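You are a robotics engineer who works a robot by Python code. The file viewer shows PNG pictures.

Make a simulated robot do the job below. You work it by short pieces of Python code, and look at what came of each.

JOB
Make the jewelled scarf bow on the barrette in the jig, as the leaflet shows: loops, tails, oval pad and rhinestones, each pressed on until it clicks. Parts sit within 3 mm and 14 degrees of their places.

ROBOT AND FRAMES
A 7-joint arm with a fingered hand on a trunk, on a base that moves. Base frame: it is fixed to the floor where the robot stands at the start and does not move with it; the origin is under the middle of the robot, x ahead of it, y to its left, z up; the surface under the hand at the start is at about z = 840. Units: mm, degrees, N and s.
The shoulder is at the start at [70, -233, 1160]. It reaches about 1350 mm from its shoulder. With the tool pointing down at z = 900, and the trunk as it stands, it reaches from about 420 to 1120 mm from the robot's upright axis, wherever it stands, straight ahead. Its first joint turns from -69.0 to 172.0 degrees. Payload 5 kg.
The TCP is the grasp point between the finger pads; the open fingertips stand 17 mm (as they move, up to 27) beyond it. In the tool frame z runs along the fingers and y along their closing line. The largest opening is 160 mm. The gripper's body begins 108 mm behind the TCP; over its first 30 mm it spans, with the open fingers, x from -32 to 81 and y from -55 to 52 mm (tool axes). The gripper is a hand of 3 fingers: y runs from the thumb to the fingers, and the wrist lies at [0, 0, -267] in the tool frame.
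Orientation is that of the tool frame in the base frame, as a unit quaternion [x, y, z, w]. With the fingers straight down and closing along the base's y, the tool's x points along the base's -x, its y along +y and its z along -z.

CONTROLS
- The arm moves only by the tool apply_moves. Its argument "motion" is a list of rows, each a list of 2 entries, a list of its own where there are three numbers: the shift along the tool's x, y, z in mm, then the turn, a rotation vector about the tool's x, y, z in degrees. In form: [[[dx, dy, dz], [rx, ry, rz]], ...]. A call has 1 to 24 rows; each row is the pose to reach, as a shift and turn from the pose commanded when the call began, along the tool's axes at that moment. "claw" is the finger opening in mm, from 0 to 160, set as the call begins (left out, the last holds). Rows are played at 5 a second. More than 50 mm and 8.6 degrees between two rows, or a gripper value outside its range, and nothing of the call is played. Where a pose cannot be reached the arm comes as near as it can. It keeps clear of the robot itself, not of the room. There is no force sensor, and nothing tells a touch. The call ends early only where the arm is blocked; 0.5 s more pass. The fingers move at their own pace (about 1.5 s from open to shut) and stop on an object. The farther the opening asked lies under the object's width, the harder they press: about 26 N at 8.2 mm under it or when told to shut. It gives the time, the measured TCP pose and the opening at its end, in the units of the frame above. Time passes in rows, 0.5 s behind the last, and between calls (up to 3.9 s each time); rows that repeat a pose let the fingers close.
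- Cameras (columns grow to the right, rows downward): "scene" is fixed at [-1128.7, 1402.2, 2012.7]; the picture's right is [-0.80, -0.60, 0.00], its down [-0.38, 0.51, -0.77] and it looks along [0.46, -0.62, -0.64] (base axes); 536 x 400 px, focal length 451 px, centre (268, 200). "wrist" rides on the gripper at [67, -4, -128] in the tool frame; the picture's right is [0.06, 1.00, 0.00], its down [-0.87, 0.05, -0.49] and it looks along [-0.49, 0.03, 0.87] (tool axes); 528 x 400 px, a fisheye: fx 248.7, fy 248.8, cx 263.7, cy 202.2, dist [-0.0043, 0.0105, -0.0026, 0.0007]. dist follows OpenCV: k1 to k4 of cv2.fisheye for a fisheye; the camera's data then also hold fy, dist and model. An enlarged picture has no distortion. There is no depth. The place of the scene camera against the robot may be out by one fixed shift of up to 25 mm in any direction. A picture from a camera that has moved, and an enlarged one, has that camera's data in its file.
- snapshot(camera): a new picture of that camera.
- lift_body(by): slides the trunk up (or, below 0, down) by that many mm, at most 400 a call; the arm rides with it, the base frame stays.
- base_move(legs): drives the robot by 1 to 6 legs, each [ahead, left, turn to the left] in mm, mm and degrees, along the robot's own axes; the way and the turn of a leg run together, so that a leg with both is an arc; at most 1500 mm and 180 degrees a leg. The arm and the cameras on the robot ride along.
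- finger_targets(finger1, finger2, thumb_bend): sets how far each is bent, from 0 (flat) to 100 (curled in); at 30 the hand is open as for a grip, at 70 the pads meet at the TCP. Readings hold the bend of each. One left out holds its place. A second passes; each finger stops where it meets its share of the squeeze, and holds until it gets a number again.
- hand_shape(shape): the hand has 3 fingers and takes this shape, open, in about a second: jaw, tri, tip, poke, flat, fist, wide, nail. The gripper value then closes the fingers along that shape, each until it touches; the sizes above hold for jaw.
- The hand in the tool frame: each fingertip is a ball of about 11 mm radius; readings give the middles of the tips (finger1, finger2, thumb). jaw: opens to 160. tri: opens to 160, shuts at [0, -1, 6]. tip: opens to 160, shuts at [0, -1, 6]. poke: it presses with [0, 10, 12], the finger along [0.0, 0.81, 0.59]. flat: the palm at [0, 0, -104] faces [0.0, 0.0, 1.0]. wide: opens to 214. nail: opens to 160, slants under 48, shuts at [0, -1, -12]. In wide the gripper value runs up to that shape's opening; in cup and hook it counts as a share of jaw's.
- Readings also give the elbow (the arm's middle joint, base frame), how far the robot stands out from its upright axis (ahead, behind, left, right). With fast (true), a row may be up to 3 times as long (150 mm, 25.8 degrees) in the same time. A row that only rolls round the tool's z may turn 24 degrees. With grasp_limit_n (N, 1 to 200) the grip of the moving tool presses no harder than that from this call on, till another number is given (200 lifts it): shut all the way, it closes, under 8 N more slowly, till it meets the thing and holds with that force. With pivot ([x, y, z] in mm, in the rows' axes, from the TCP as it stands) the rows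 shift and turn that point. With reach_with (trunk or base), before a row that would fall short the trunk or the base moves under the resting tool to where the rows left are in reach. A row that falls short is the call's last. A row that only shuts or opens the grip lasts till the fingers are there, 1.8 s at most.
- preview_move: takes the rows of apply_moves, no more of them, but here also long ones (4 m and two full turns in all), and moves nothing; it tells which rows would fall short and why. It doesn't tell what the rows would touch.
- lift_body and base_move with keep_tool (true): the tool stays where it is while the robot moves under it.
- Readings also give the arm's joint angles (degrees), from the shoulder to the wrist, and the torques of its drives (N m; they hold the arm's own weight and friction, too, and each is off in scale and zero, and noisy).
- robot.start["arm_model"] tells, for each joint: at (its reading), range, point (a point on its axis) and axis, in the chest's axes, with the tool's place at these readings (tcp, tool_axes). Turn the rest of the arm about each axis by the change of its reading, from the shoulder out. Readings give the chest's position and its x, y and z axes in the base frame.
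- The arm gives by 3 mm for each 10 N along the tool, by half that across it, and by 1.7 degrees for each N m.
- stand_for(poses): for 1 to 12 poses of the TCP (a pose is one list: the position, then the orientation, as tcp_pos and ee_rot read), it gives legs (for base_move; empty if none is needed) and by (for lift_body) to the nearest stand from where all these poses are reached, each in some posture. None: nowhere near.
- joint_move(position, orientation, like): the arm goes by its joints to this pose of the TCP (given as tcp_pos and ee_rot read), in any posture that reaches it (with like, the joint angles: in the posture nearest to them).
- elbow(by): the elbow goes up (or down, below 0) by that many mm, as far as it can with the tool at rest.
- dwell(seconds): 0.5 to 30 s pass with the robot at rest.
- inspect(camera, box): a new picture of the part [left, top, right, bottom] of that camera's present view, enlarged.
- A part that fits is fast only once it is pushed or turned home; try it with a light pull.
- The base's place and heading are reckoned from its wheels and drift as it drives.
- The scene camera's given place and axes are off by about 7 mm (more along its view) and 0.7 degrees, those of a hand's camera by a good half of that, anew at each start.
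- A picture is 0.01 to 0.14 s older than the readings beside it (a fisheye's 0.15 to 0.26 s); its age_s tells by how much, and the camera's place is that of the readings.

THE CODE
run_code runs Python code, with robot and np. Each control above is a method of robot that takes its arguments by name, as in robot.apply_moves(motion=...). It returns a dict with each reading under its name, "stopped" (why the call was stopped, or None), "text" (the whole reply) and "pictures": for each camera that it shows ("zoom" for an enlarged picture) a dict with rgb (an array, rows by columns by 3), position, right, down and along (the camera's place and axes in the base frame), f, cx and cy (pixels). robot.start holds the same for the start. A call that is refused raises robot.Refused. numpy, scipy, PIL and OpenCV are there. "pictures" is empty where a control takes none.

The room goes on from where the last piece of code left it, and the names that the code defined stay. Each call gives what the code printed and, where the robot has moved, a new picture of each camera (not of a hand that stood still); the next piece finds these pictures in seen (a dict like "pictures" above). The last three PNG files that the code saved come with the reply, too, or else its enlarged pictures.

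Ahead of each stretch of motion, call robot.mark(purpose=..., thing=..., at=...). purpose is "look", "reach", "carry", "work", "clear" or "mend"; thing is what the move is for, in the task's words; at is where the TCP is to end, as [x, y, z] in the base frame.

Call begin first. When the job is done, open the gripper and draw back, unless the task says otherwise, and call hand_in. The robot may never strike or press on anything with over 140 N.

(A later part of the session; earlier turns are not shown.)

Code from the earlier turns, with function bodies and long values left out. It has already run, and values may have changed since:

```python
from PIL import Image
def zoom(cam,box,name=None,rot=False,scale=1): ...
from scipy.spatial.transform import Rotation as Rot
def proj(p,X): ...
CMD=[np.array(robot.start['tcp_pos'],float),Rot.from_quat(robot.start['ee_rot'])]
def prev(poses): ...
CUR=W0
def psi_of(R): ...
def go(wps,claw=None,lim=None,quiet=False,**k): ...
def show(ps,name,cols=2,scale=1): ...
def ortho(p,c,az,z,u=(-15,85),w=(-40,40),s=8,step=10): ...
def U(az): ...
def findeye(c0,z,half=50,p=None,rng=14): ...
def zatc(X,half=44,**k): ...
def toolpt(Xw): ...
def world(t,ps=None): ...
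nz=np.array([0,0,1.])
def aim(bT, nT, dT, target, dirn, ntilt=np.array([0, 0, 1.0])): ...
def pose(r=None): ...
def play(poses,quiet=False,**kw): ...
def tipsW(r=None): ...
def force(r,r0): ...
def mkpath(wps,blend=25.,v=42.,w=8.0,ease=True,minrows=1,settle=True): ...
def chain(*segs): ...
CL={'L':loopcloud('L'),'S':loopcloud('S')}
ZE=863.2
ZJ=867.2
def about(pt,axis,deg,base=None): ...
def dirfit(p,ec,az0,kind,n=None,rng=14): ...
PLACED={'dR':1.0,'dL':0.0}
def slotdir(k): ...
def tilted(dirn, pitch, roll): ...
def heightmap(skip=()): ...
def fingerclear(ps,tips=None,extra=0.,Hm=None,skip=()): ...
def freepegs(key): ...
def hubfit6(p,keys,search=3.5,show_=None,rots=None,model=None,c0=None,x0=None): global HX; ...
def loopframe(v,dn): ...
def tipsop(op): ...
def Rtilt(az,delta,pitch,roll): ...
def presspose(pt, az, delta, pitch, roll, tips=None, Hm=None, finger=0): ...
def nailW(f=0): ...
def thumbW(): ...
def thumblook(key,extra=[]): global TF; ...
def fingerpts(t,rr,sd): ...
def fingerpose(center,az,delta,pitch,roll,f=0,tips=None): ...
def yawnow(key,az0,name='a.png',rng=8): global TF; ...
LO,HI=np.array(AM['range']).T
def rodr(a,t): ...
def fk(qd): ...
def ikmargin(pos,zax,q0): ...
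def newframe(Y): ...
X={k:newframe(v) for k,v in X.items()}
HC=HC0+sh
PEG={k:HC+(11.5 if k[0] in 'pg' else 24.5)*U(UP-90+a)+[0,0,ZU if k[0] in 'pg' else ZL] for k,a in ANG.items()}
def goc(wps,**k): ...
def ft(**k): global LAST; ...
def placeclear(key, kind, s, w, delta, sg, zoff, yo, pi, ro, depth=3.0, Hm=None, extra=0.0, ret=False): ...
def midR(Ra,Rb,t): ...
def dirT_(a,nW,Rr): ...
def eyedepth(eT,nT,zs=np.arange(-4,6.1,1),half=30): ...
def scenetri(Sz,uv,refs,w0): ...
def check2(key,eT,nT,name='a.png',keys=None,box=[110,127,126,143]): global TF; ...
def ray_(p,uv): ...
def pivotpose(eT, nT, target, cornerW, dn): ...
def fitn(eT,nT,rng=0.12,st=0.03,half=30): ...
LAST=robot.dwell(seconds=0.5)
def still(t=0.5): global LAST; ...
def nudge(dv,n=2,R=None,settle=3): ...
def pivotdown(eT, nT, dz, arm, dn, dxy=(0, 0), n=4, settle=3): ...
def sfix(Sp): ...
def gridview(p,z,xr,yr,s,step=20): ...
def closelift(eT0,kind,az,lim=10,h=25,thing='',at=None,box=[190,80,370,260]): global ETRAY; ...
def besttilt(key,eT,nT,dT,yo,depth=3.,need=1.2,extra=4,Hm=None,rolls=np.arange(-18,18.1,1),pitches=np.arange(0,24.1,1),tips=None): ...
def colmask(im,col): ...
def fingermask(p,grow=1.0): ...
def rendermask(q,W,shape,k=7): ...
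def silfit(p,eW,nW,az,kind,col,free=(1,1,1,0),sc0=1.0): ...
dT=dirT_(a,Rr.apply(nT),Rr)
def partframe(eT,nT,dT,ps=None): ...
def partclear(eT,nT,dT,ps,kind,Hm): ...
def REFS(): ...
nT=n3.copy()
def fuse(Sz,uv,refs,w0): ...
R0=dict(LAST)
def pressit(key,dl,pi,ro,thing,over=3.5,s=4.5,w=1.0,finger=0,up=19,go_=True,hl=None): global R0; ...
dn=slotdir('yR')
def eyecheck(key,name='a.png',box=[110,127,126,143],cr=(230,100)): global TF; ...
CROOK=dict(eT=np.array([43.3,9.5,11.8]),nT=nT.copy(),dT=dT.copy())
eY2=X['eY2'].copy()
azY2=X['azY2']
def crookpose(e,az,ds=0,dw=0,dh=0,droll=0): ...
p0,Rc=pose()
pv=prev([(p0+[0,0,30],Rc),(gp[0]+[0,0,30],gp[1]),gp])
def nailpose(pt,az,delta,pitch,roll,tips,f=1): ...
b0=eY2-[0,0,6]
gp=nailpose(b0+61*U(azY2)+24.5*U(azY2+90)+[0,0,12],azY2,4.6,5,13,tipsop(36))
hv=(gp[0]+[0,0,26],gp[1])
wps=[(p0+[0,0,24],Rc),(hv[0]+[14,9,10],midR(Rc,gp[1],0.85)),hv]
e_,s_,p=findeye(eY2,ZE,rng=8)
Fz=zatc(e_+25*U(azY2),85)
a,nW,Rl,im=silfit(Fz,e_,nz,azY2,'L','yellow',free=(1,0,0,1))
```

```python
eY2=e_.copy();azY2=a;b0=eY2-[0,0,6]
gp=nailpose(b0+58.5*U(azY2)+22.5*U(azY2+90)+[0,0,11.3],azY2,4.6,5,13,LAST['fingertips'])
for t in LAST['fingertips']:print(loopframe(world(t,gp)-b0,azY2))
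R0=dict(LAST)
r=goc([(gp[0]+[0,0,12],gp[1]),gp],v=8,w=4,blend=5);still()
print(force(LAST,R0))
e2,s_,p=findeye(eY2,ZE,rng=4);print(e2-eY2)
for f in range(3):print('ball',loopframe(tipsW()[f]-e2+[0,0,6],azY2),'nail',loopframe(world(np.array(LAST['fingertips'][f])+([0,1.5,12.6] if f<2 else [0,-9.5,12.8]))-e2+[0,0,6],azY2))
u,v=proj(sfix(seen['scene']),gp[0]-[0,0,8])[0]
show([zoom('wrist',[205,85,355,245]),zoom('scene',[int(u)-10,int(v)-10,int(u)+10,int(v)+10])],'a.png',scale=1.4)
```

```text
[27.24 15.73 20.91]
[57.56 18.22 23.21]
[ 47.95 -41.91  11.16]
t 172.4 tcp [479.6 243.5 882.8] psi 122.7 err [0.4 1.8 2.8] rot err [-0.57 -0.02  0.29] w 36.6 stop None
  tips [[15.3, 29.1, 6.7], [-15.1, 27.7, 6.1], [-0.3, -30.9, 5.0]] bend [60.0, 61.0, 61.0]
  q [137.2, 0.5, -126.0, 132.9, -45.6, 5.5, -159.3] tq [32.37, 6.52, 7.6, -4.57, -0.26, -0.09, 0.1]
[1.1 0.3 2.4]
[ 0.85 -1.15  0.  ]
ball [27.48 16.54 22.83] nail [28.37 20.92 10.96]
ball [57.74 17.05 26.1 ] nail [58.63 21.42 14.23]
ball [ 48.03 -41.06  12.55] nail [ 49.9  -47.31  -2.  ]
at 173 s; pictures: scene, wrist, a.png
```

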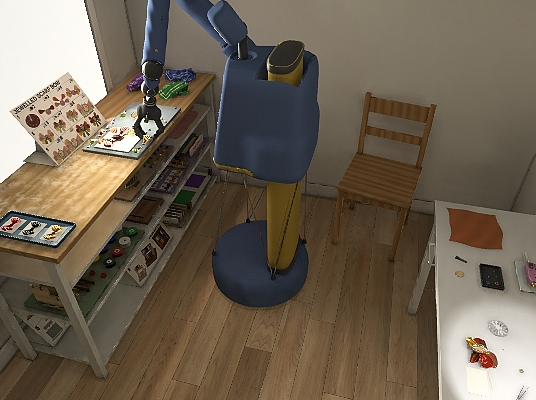

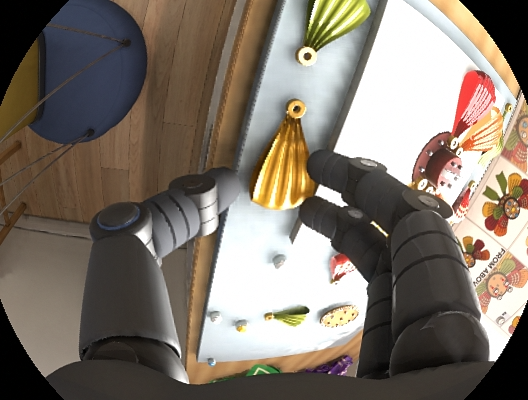

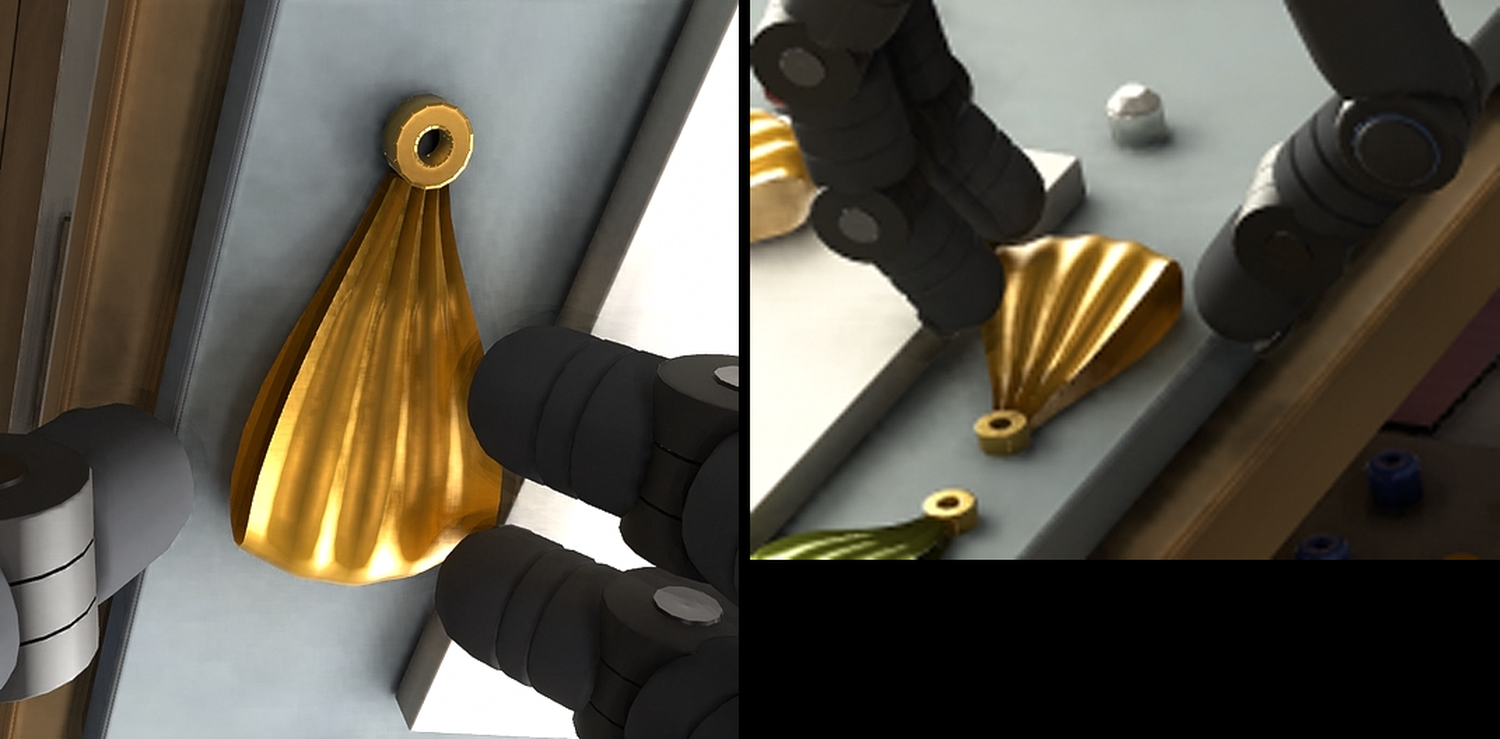

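```python
tp=about(tipsW()[1],U(azY2+90),-3);tp=(tp[0]-[0,0,1.6]+0.6*U(azY2+90),tp[1])
r=go([tp],v=2,w=2,quiet=True);print(force(LAST,R0),LAST['fingertips'])
r=play([(CMD[0]+[0,0,-0.002*i],CMD[1]) for i in range(1,5)],claw=0,grasp_limit_n=10)
print(force(LAST,R0))
e2,s_,p=findeye(eY2,ZE,rng=7);print(e2-eY2,toolpt(e2))
for f in range(3):print('ball',loopframe(tipsW()[f]-e2+[0,0,6],azY2))
show([zoom('wrist',[205,85,355,245]),zoom('scene',[int(u)-10,int(v)-10,int(u)+10,int(v)+10])],'a.png',scale=1.4)
```

```text
[1.8 2.5 7.8] [[15.3, 29.1, 6.7], [-14.8, 31.1, 7.2], [-0.3, -30.9, 5.0]]
t 175.9 tcp [482.6 244.9 882.3] psi 122.8 err [2.8 3.  4.6] rot err [-0.79  0.08  0.21] w 19.5 stop None
  tips [[15.3, 20.4, 8.0], [-14.8, 22.0, 8.2], [-0.5, -27.1, 5.2]] bend [65.0, 64.0, 63.0]
  q [137.5, -1.7, -125.8, 131.9, -47.1, 6.8, -159.0] tq [27.3, 6.47, 7.29, 2.49, 0.44, 2.13, 0.12]
[7.6 3.7 8.8]
[-3.3 -3.   0. ] [44.99143322  5.12233282 13.88160317]
ball [27.03 15.4  19.47]
ball [56.6  19.01 24.08]
ball [ 46.97 -30.25  13.83]
at 176 s; pictures: scene, wrist, a.png
```

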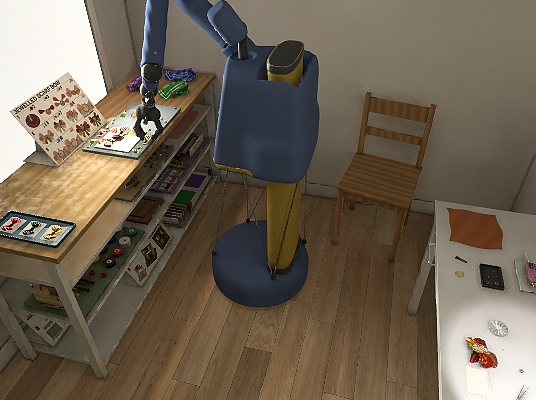

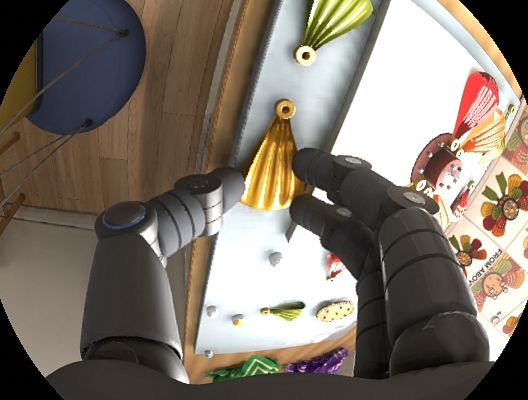

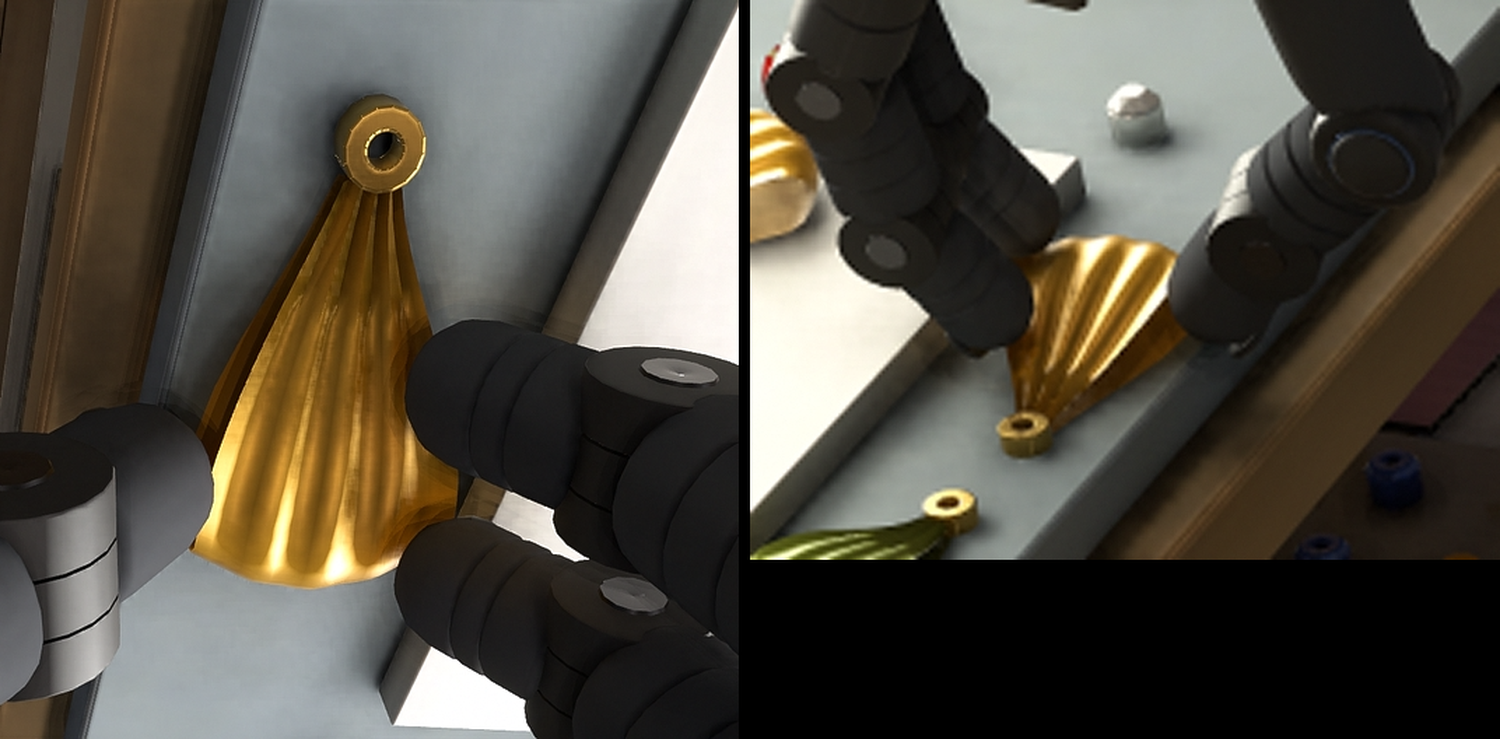

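```python
robot.mark(purpose='carry',thing='yellow loop',at=[532.,350.,893.])
lat=U(azY2+90)
r=play([(CMD[0]+[0,0,z]+l*lat,CMD[1]) for z,l in((2,0.3),(4.5,0.6),(8,0.8),(13,1),(17,1),(18,1),(18.01,1))])
print(force(LAST,R0))
show([zoom('wrist',[205,85,355,245]),zoom('scene',[int(u)-10,int(v)-12,int(u)+10,int(v)+8])],'a.png',scale=1.4)
```

```text
t 177.5 tcp [480.8 244.2 896. ] psi 122.8 err [0.1 1.8 0.3] rot err [-0.13  0.11  0.17] w 17.8 stop None
  tips [[15.6, 14.9, 8.1], [-14.9, 18.1, 8.2], [0.1, -28.5, 4.4]] bend [68.0, 65.0, 62.0]
  q [138.7, -0.6, -125.0, 131.9, -47.3, 9.0, -159.7] tq [34.32, 8.4, 8.72, -7.86, -0.77, -0.28, 0.04]
[-0.7 -0.1 -1.3]
at 178 s; pictures: scene, wrist, a.png
```

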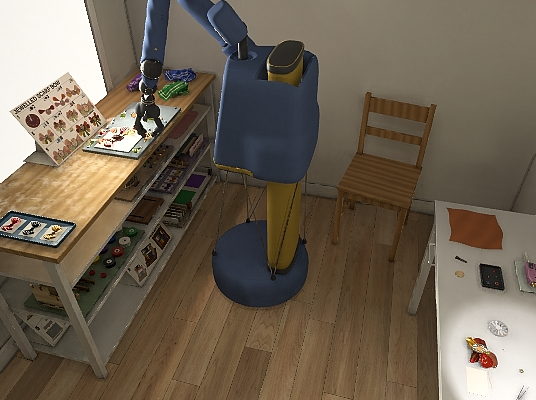

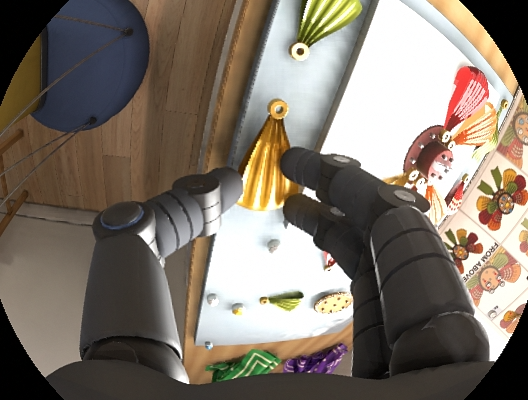

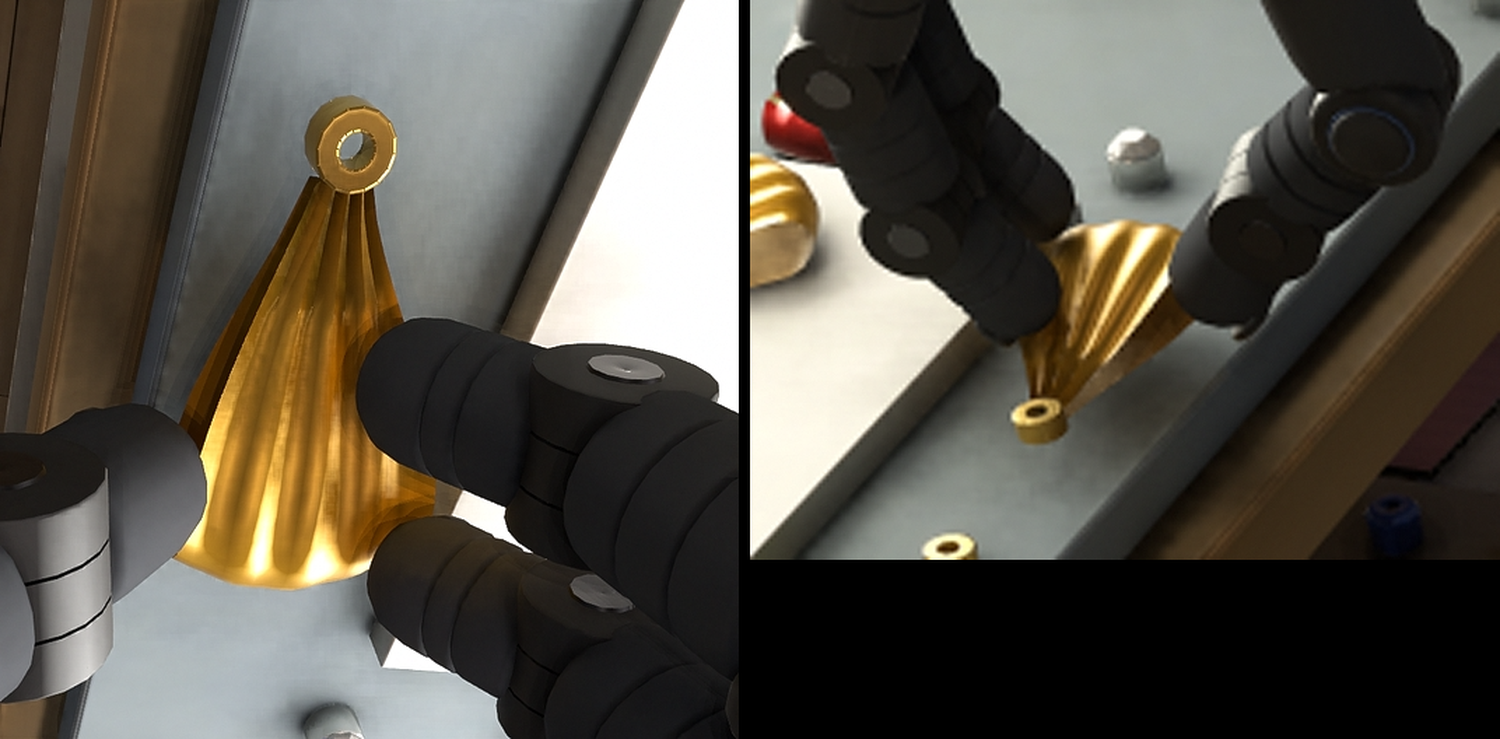

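```python
def fitheld(eT0,nT0,az,kind,col,box=[190,85,345,240],rng=6,zs=np.arange(-4.5,4.6,1.5)):
    w=world(eT0);c0,s,_=findeye(w,w[2],half=30,rng=rng);eT_=toolpt(c0);n_=np.array(nT0,float);n_/=np.linalg.norm(n_);Rr=pose()[1]
    for it in range(2):
        eT_,iv=eyedepth(eT_,n_,zs);eT_,n_,sc,iv=fitn(eT_,n_)
    Fz=zoom('wrist',box)
    if col:a,nW,Rl,im=silfit(Fz,world(eT_),Rr.apply(n_),az,kind,col,free=(1,0,0,1))
    else:a,im=dirfit(Fz,world(eT_),az,kind,n=Rr.apply(n_))
    dT_=dirT_(a,Rr.apply(n_),Rr);print('eT',np.round(eT_,2),'nT',np.round(n_,3),'dT',np.round(dT_,3),'az %.1f'%a,round(sc,1))
    b0,Rl=partframe(eT_,n_,dT_)
    print('tips in the part frame',[np.round(Rl.inv().apply(t-b0),1).tolist() for t in tipsW()])
    show([iv,im],'a.png');return eT_,n_,dT_
eT,nT,dT=fitheld([45,1.5,14],[-0.13,0.24,-0.96],azY2,'L','yellow')
TF=lambda Y:np.array(Y)+[-0.3,-0.3,0.3];Hm=heightmap()
for yo in(1,10,16,20,24):print(yo,besttilt('yL',eT,nT,dT,yo,depth=3,Hm=Hm,need=1.5,rolls=np.arange(-20,0,2.),pitches=np.arange(2,22,2.))[:2])
```

```text
[(np.float64(9.6), np.float64(17.43)), (np.float64(11.1), np.float64(18.08)), (np.float64(12.5), np.float64(18.57)), (np.float64(14.0), np.float64(18.66)), (np.float64(15.5), np.float64(18.24)), (np.float64(17.0), np.float64(17.7)), (np.float64(18.5), np.float64(16.88))]
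[(np.float64(9.6), np.float64(17.79)), (np.float64(11.1), np.float64(18.53)), (np.float64(12.6), np.float64(18.92)), (np.float64(14.0), np.float64(19.08)), (np.float64(15.5), np.float64(18.91)), (np.float64(17.0), np.float64(18.35)), (np.float64(18.5), np.float64(17.38))]
silfit [-0.2  0.   0.  -3. ] 48.42
eT [44.6   1.49 14.04] nT [-0.102  0.241 -0.965] dT [-0.992 -0.091  0.082] az -61.3 19.1
tips in the part frame [[27.1, 13.5, 17.9], [57.1, 18.7, 21.7], [46.1, -28.3, 12.6]]
1 [(np.float64(16.0), np.float64(-10.0), np.float64(18.9), array([ 9.7, 20.4,  1.7]), array([ 9.8, 20.5,  0.9])), (np.float64(18.0), np.float64(-8.0), np.float64(19.7), array([11. , 23. ,  1.9]), array([11.3, 23.2,  1.1]))]
10 [(np.float64(12.0), np.float64(-14.0), np.float64(18.4), array([ 7. , 15.2,  6.4]), array([ 6.9, 15.1,  1.1])), (np.float64(14.0), np.float64(-12.0), np.float64(18.4), array([ 8.4, 17.8,  6.4]), array([ 8.4, 17.8,  1.3]))]
16 [(np.float64(4.0), np.float64(-10.0), np.float64(10.8), array([ 5.7, 10.5,  8.1]), array([ 5.9, 10.8,  3.1])), (np.float64(8.0), np.float64(-8.0), np.float64(11.3), array([ 7.7, 14.8,  9.7]), array([ 8.1, 15.2,  3.9]))]
20 [(np.float64(2.0), np.float64(-2.0), np.float64(2.8), array([ 7.5, 12.2,  1.9]), array([ 8.3, 13. ,  1.1])), (np.float64(2.0), np.float64(-4.0), np.float64(4.5), array([ 6.9, 11.3,  3.1]), array([ 7.6, 12. ,  2.4]))]
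24 [(np.float64(2.0), np.float64(-2.0), np.float64(2.8), array([ 7.5, 12.2,  1.9]), array([ 8.3, 13. ,  1.1])), (np.float64(2.0), np.float64(-4.0), np.float64(4.5), array([ 6.9, 11.3,  3.1]), array([ 7.6, 12. ,  2.4]))]
at 178 s; pictures: a.png
```

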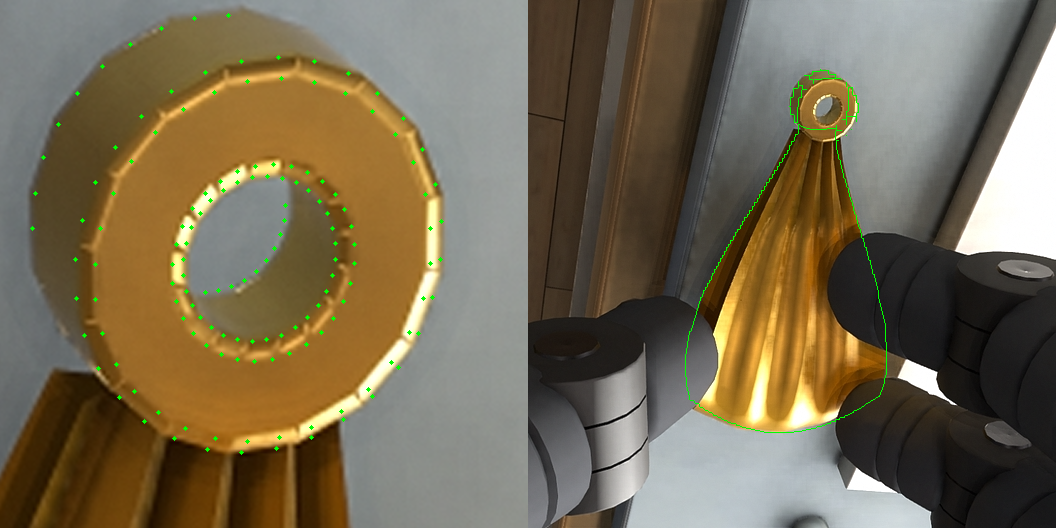

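```python
dn=slotdir('yL')+21;bT=eT-6*nT
tp=aim(bT,nT,dT,TF(PEG['yL'])+[0,0,5.5],dn,tilted(dn,3.5,-4))
p0,Rc=pose()
wps=[(p0+[6,10,20],midR(Rc,tp[1],0.08)),(tp[0]+[-8,-8,18],midR(Rc,tp[1],0.93)),tp]
rows=mkpath(wps,v=30,blend=14)
print([(fingerclear(q_,Hm=Hm).min(),partclear(eT,nT,dT,q_,'L',Hm)) for q_ in rows])
print([np.round(np.linalg.norm((world(bT,q_)-HC)[:2])) for q_ in rows])
r=goc(wps,v=30,blend=14);still()
eT,d=check2('yL',eT,nT)
Sz=zoom('scene',[110,127,126,143]);Image.fromarray(Sz['rgb'][130:330,150:418]).resize((1072,800),Image.LANCZOS).save('b.png')
```

```text
[(np.float64(9.8), np.float64(10.1)), (np.float64(20.4), np.float64(20.7)), (np.float64(23.6), np.float64(23.9)), (np.float64(24.4), np.float64(24.6)), (np.float64(25.0), np.float64(25.1)), (np.float64(25.5), np.float64(25.5)), (np.float64(26.1), np.float64(25.9)), (np.float64(26.6), np.float64(26.3)), (np.float64(27.2), np.float64(26.7)), (np.float64(27.7), np.float64(27.0)), (np.float64(28.3), np.float64(27.4)), (np.float64(28.8), np.float64(27.7)), (np.float64(29.3), np.float64(28.1)), (np.float64(29.8), np.float64(28.4)), (np.float64(29.7), np.float64(28.1)), (np.float64(25.3), np.float64(23.5)), (np.float64(16.3), np.float64(14.5)), (np.float64(12.8), np.float64(11.0)), (np.float64(12.7), np.float64(10.8))]
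[np.float64(145.0), np.float64(133.0), np.float64(122.0), np.float64(112.0), np.float64(102.0), np.float64(92.0), np.float64(83.0), np.float64(74.0), np.float64(66.0), np.float64(59.0), np.float64(52.0), np.float64(46.0), np.float64(41.0), np.float64(36.0), np.float64(33.0), np.float64(29.0), np.float64(26.0), np.float64(25.0), np.float64(25.0)]
t 181.6 tcp [539.3 356.4 902.6] psi -4.9 err [-0.1  2.6 -1.1] rot err [0.03 0.05 0.07] w 17.7 stop None
  tips [[15.6, 14.9, 8.1], [-14.9, 18.1, 8.2], [0.1, -28.5, 4.4]] bend [68.0, 65.0, 62.0]
  q [120.8, 2.0, -117.6, 100.0, -62.9, 38.5, -58.9] tq [46.71, 6.9, 13.33, -7.21, -0.31, 0.46, 0.02]
[(np.float64(14.1), np.float64(18.27))]
hub [-0.61  0.53  1.88 -0.02  0.19 -0.44] 0.2 eT [44.68  1.43 14.06] eyelet bottom - peg top [-0.28  0.69  4.35] loopframe [ 0.59 -0.45  4.35]
at 182 s; pictures: scene, wrist, a.png, b.png
```

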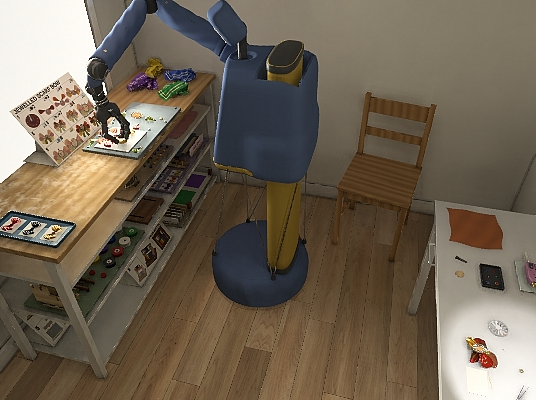

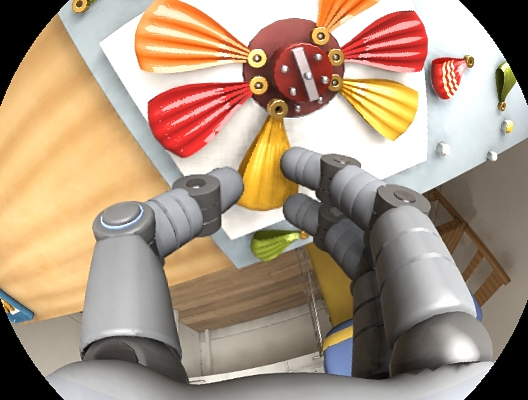

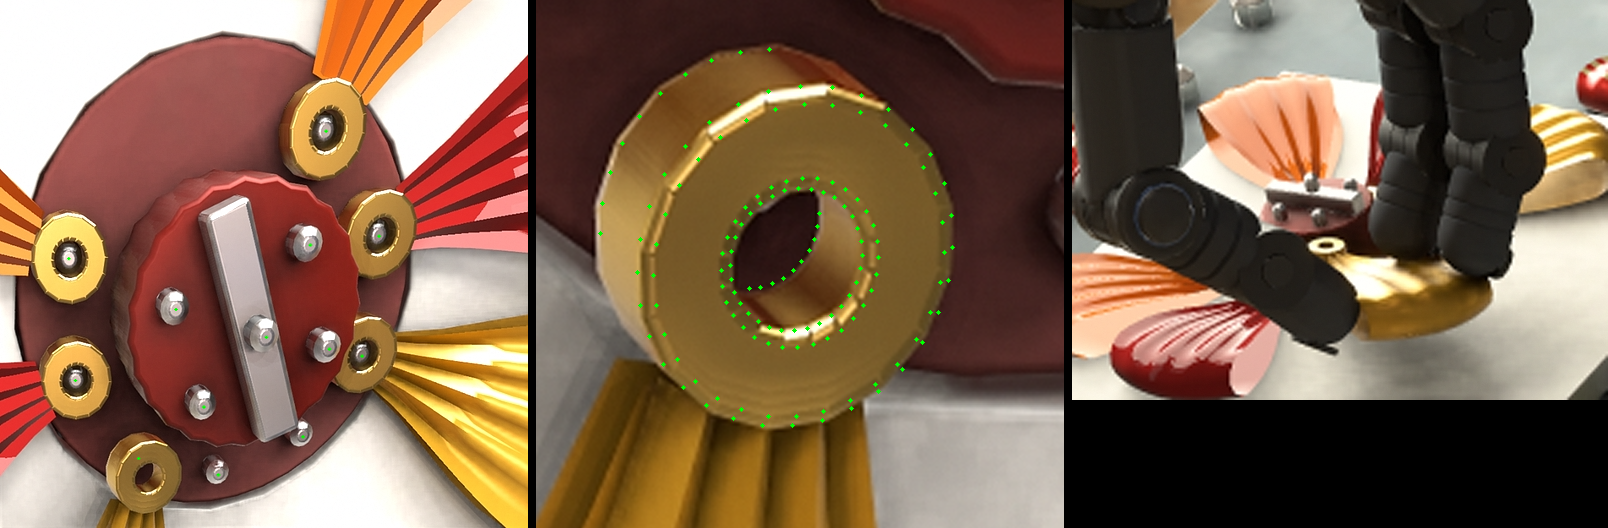

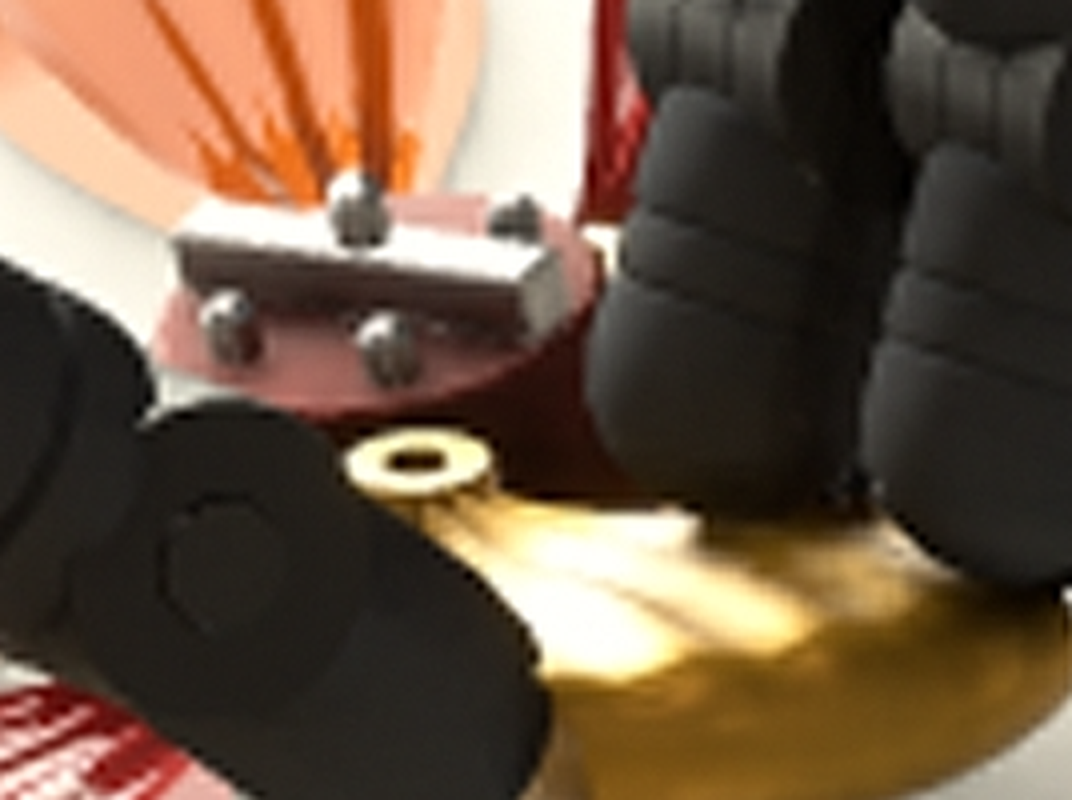

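```python
refs=[(TF(PEG['c']),(238,174.5)),(TF(PEG['pL']),(205.5,203.5)),(TF(PEG['gL']),(245.25,209.25))]
w=fuse(Sz,(254,245),refs,world(eT));print(np.round(toolpt(w),2))
d2=w-6*pose()[1].apply(nT)-TF(PEG['yL']);print(np.round(d2,2))
dm=(d+d2)/2;eT=(eT+toolpt(w))/2
robot.mark(purpose='work',thing='yellow loop',at=[float(v) for v in pose()[0]-[0,0,8]])
r=nudge(-dm+[0,0,0.5],n=2,settle=4)
eT,d=check2('yL',eT,nT)
```

```text
miss 0.16 0.33
[44.85  1.22 13.25]
[0.03 1.   5.08]
t 183.4 tcp [539.2 354.1 898.9] psi -4.8 err [-0.3  1.1 -0.6] rot err [-0.08  0.17 -0.03] w 17.7 stop None
  tips [[15.6, 14.9, 8.1], [-14.9, 18.1, 8.2], [0.1, -28.5, 4.4]] bend [68.0, 65.0, 62.0]
  q [120.4, 2.1, -117.7, 100.2, -62.7, 38.0, -58.8] tq [46.15, 6.91, 14.25, -7.74, -0.27, 0.43, 0.03]
[(np.float64(13.6), np.float64(18.61))]
hub [-0.43 -0.21  0.02  0.09 -0.03 -0.25] 0.28 eT [44.76  1.41 13.65] eyelet bottom - peg top [ 0.14 -0.42  0.51] loopframe [-0.33  0.28  0.51]
at 183 s; pictures: scene, wrist, a.png
```

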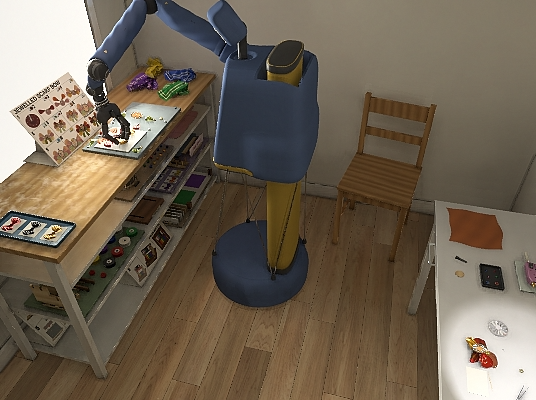

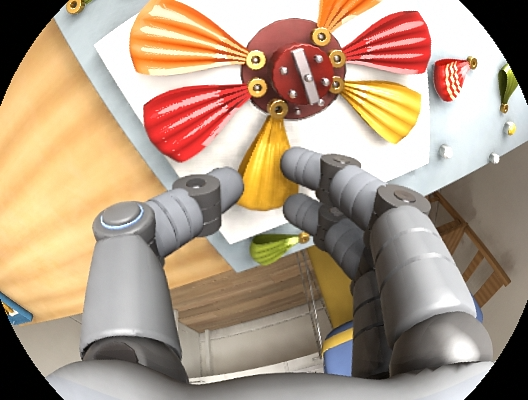

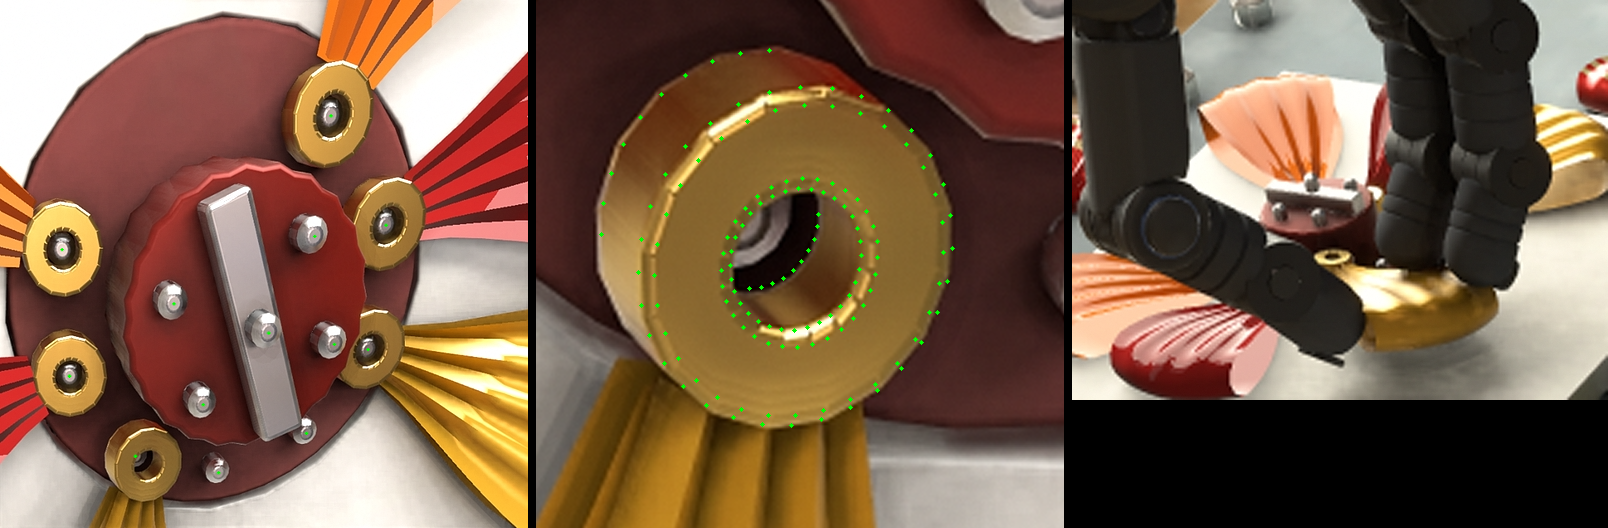

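```python
R0=dict(LAST)
r=nudge([0,0.1,-3.7],n=3,settle=3)
print(force(LAST,R0))
eT,d=check2('yL',eT,nT)
Hm=heightmap();print(fingerclear(pose(),Hm=Hm),fingerclear(pose(),Hm=Hm,extra=5),partclear(eT,nT,dT,pose(),'L',Hm))
```

```text
t 184.7 tcp [539.2 355.  897.7] psi -4.8 err [-0.3  1.9  1.9] rot err [-0.08  0.17 -0.03] w 17.6 stop None
  tips [[15.6, 14.9, 8.1], [-14.9, 18.1, 8.2], [0.1, -28.5, 4.4]] bend [68.0, 65.0, 62.0]
  q [120.2, 2.0, -117.8, 100.3, -62.7, 37.8, -58.8] tq [46.29, 7.09, 13.65, -7.31, -0.45, 0.47, 0.02]
[0.1 0.7 0.1]
[(np.float64(13.7), np.float64(18.12))]
hub [ 0.64  0.58  1.06  0.59  0.13 -0.46] 0.19 eT [44.7   1.15 13.65] eyelet bottom - peg top [-0.1  -0.37 -3.13] loopframe [-0.11  0.37 -3.13]
[ 8.  13.2  4.7] [ 8.8 14.   3.8] 3.1
at 185 s; pictures: scene, wrist, a.png
```

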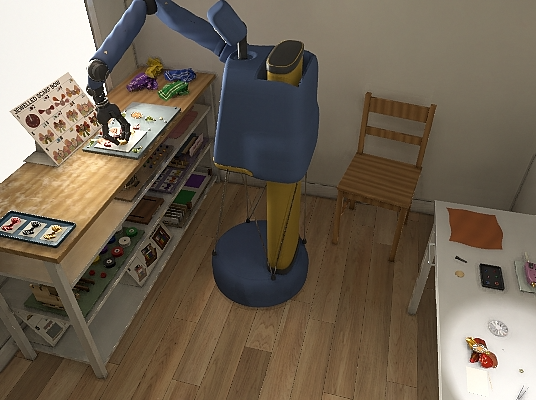

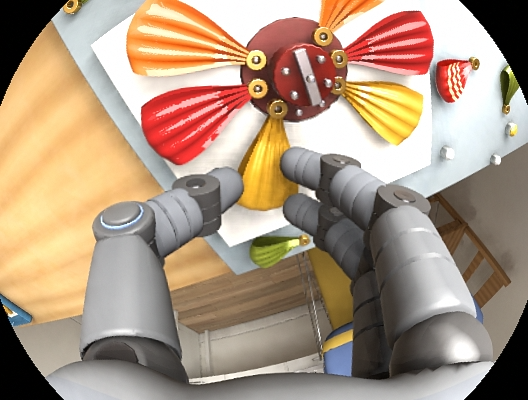

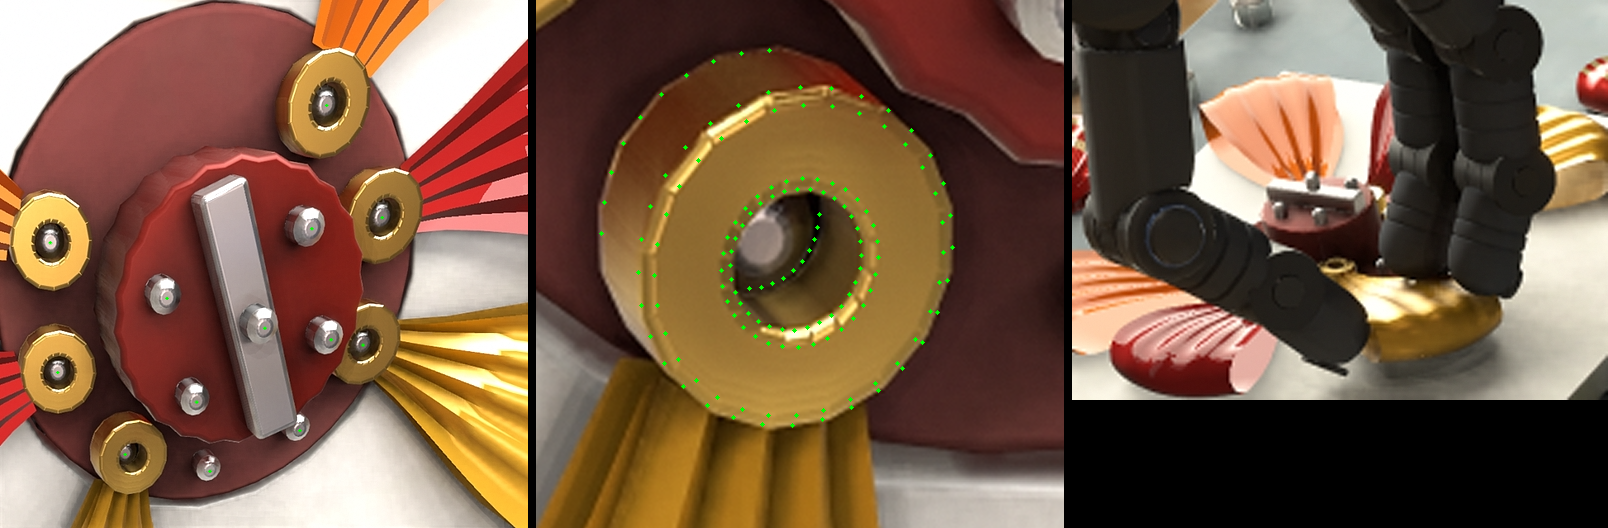

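```python
r=play([(CMD[0]+[0,0,z],CMD[1]) for z in(0.002,0.004,0.5,1.5,1.51)],claw=44)
H=zatc(HC+[0,0,880],52);x,TF,n,rms=hubfit6(H,freepegs('yL'));pk=TF(PEG['yL']);print(np.round(x,2),rms)
Fz=zatc(pk+25*U(dn),85);a,nW,Rl,im=silfit(Fz,pk+[0,0,2.5],nz,dn,'L','yellow',free=(1,0,0,1));print('yaw',a-slotdir('yL'))
show([im,zatc(pk,22)],'a.png')
PLACED['yL']=a-slotdir('yL');Hm=heightmap();tips=LAST['fingertips']
b0=pk-[0,0,4.7]
for ro in(-12,-15):
    sp=fingerpose(b0+43*U(a)+34*U(a+90)+[0,0,14.6],a,8,0,ro,f=0)
    Q=Rot.from_euler('z',-PLACED['yL']-4,degrees=True);se=(pk+Q.apply(sp[0]-pk),Q*sp[1])
    print(ro,fingerclear(sp,Hm=Hm),fingerclear(se,Hm=heightmap(skip=('yL',))),[loopframe(world(t,sp)-b0,a).tolist() for t in tips],prev([sp,se])['text'].split('\n')[0])
```

```text
t 186.7 tcp [539.6 354.7 897.3] psi -4.8 err [0.1 1.6 0. ] rot err [-0.08  0.17 -0.03] w 43.3 stop None
  tips [[15.0, 32.6, 6.9], [-14.9, 33.2, 5.8], [-0.3, -33.3, 5.3]] bend [59.0, 59.0, 59.0]
  q [120.3, 2.0, -117.7, 100.2, -62.7, 38.0, -58.8] tq [46.4, 6.08, 14.53, -8.16, -0.42, 0.58, 0.02]
[-0.27  0.57  1.12  0.35  0.17 -0.19] 0.24477893207358423
silfit [ 3.3  0.   0.  -2.6] 15.58
yaw 24.11880839688871
-12 [ 3.   3.1 10.1] [ 3.   3.1 12.3] [[43.0, 34.0, 14.6], [72.53, 38.88, 14.69], [67.32, -27.42, 29.29]] every row is in reach
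-15 [ 3.1  2.9 13. ] [ 3.1  2.9 15.6] [[43.0, 34.0, 14.6], [72.53, 38.88, 14.43], [67.32, -26.56, 32.48]] every row is in reach
at 187 s; pictures: scene, wrist, a.png
```

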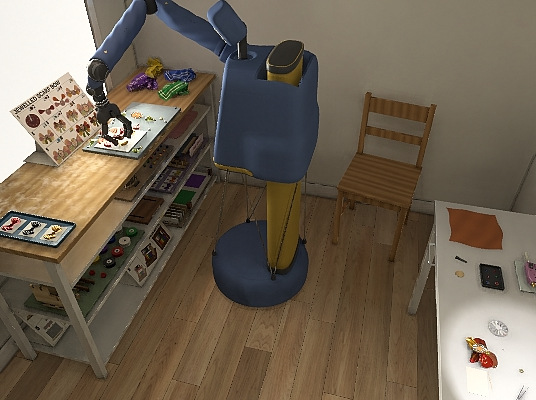

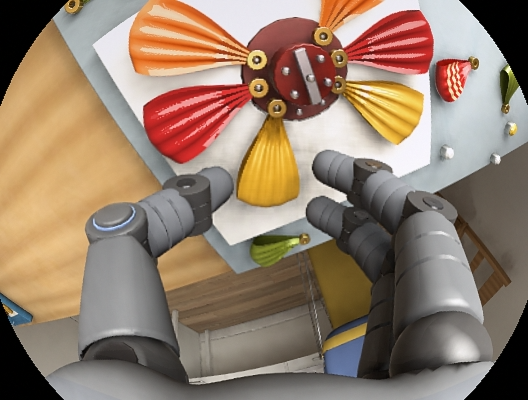

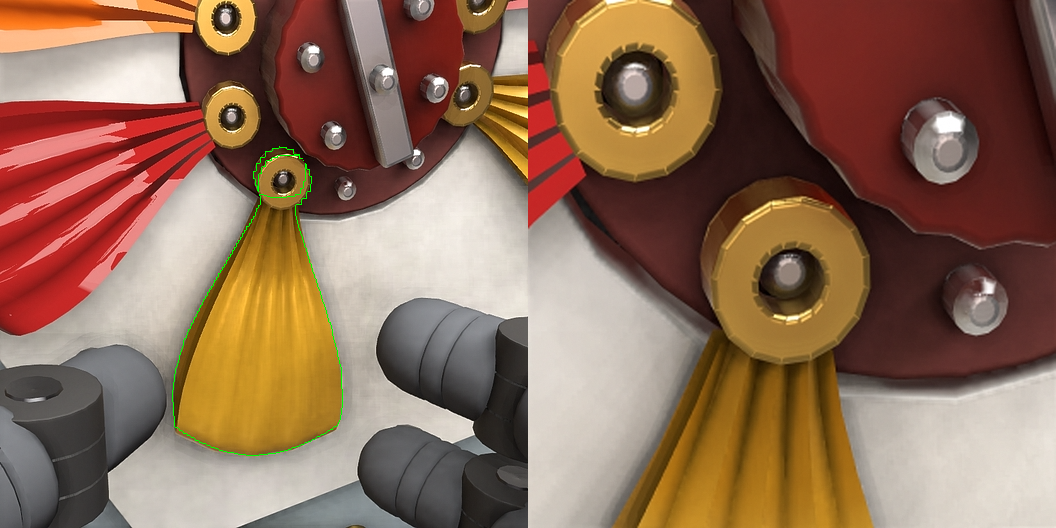

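```python
sp=fingerpose(b0+43*U(a)+34*U(a+90)+[0,0,14.2],a,8,0,-8,f=0)
# angle at which the ball just touches the loop
C=CL['L']*[.98,.98,.98];r_=np.hypot(43,34)
th=next(t for t in np.arange(45,20,-.1) if np.linalg.norm(C-(r_*U(t)+[0,0,14.2]),axis=1).min()<11);sweep=PLACED['yL']-1+np.degrees(np.arctan2(34,43))-th;print(th,sweep)
p0,Rc=pose();e_=p0-CMD[0];dR=Rc.inv()*CMD[1];cv=lambda w:[(a_-e_,b_*dR) for a_,b_ in w]
def swung(t):Q=Rot.from_euler('z',-t,degrees=True);return (pk+Q.apply(sp[0]-pk),Q*sp[1])
mid=((p0+sp[0])/2+[0,0,4]+2*U(a+90),midR(Rc,sp[1],0.55))
rows=chain((cv([mid,sp]),dict(v=10,w=6,blend=6,settle=False)),(cv([swung(t) for t in np.linspace(0,sweep,7)[1:]]),dict(v=5,w=4.5,blend=1)))
print([fingerclear((a_+e_,b_),Hm=Hm).tolist() for a_,b_ in rows[:6]],len(rows))
robot.mark(purpose='work',thing='yellow loop',at=[float(v) for v in swung(sweep)[0]])
r=play(rows);still()
H=zatc(HC+[0,0,880],52);x,TF,n,rms=hubfit6(H,freepegs('yL'));pk=TF(PEG['yL']);print(np.round(x,2),rms)
dn=slotdir('yL');Fz=zatc(pk+25*U(dn),85);a,nW,Rl,im=silfit(Fz,pk+[0,0,2.5],nz,dn+2,'L','yellow',free=(1,0,0,1));print('yaw',a-slotdir('yL'))
show([im,zatc(pk,22)],'a.png')
```

```text
33.79999999999984 27.652148505987505
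[[13.0, 16.5, 4.0], [12.0, 16.3, 2.4], [10.1, 13.2, 2.4], [6.6, 8.3, 3.4], [3.7, 4.5, 4.8], [2.6, 3.2, 6.2]] 15
t 189.8 tcp [526.3 379.3 893.2] psi -25.8 err [-0.1  2.2 -0.2] rot err [-0.26  0.03 -0.32] w 43.3 stop None
  tips [[15.0, 32.6, 6.9], [-14.9, 33.2, 5.8], [-0.3, -33.3, 5.3]] bend [59.0, 59.0, 59.0]
  q [119.9, 6.2, -112.4, 113.1, -58.7, 12.7, -25.9] tq [42.9, 5.11, 14.62, -6.57, -0.07, -0.25, 0.09]
[-0.09  0.14  1.18 -0.    0.   -0.06] 0.028581578515005833
silfit [ 0.2 -0.   0.  -1. ] 13.82
yaw 2.2153817849682866
at 190 s; pictures: scene, wrist, a.png
```

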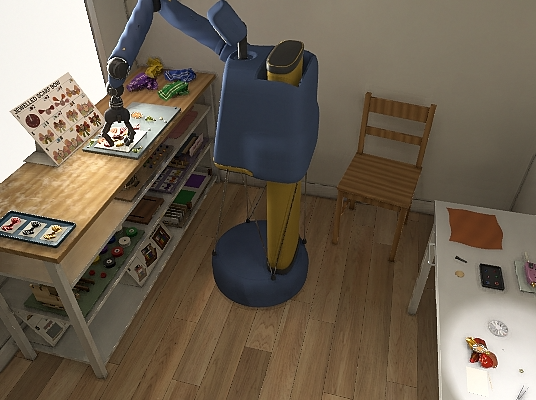

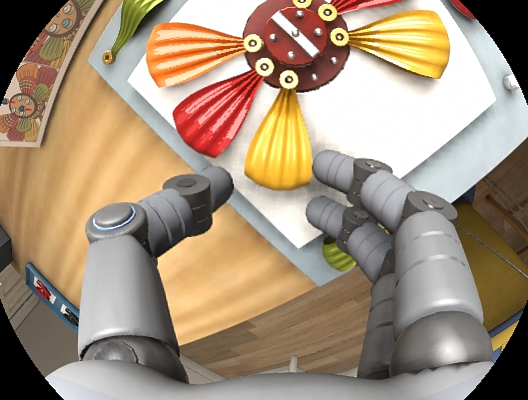

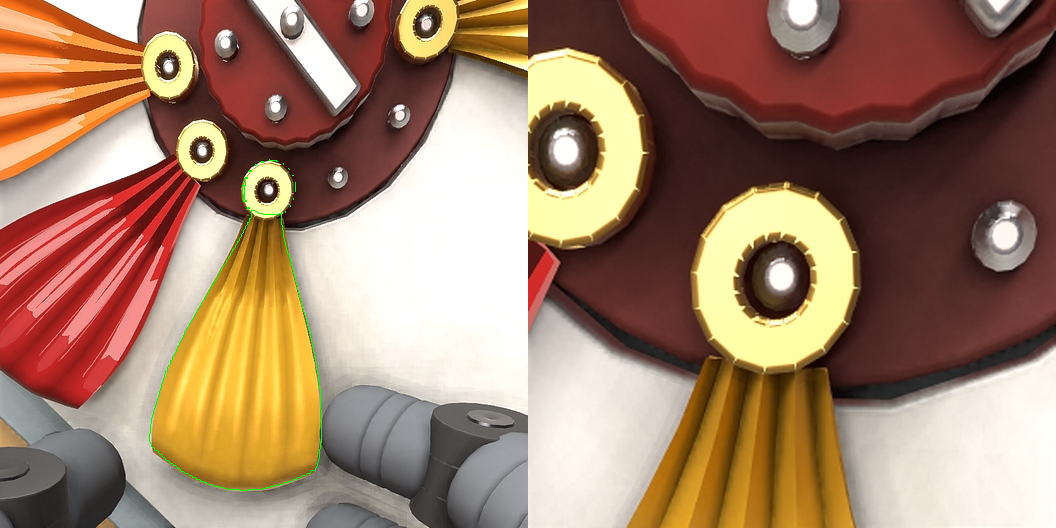

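```python
PLACED['yL']=2.2
def pressit(key,dl,pi,ro,thing,over=3.0,s=5.0,w=1.5,finger=0,up=19,go_=True,side=0.,lim=30,claw=None,tips=None):
    global R0
    Hm=heightmap();pk=TF(PEG[key]);dn=slotdir(key)+PLACED[key];tips=tips or LAST['fingertips']
    ps,cl=presspose(pk+s*U(dn)+w*U(dn+90),dn,dl,pi,ro,tips=tips,Hm=Hm,finger=finger)
    W=ps[0]+ps[1].apply(fingerpts(tips[finger],11,1));ij=np.round(W[:,:2]-HC[:2]+130).astype(int);k_=np.argmin(W[:,2]-Hm[ij[:,0],ij[:,1]])
    print('press pose',np.round(ps[0],1),round(psi_of(ps[1]),1),cl,'touch',loopframe(W[k_]-pk+[0,0,4.7],dn))
    p0,Rc=pose();e_=p0-CMD[0];dR=Rc.inv()*CMD[1];cv=lambda w:[(a-e_,b*dR) for a,b in w]
    seg1=([(p0+side*U(dn+90)+[0,0,2],Rc)] if side else [])+[(p0+side*U(dn+90)+[0,0,up],Rc),(ps[0]+[0,0,17]+5*U(dn),ps[1]),(ps[0]+[0,0,5],ps[1])]
    rows=mkpath(cv(seg1),v=14,w=6,blend=6,settle=False)
    print('least clearance on the way',min(fingerclear((a+e_,b),tips,Hm=Hm).min() for a,b in rows[1:]))
    pv=prev(rows)['text'].split('\n')[0];print(pv)
    if not go_ or 'every row' not in pv:return ps
    robot.mark(purpose='work',thing=thing,at=[float(v) for v in ps[0]])
    kw=dict(grasp_limit_n=lim)
    if claw is not None:kw['claw']=claw
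    play(rows,quiet=True,**kw);R0=dict(LAST)
    b=CMD[0].copy();play([(b-[0,0,z],CMD[1]) for z in (3,5.5,5+over*0.7,5+over,5.01+over,5.02+over)])
    print('force',force(LAST,R0),'nail',loopframe(nailW(finger)-pk+[0,0,4.7],dn));return ps
for dl,pi,ro in((8,20,0),(8,20,-3),(4,19,0),(8,18,2)):ps=pressit('yL',dl,pi,ro,'yellow loop',go_=False,side=3)
```

```text
press pose [573.2 385.3 901.8] -19.6 [0.  5.8 2.6] touch [5.  1.5 6. ]
least clearance on the way 4.9
every row is in reach
press pose [572.8 384.1 903.3] -19.1 [0.  5.5 5.7] touch [5.  1.5 6. ]
least clearance on the way 4.9
every row is in reach
press pose [575.4 386.1 900.7] -23.8 [0.  5.2 1.2] touch [5.  1.5 6. ]
least clearance on the way 4.9
every row is in reach
press pose [572.5 386.5 900.1] -20.0 [ 0.   4.7 -0.4] touch [5.  1.5 6. ]
least clearance on the way 4.6
every row is in reach
at 190 s; pictures: scene, wrist
```

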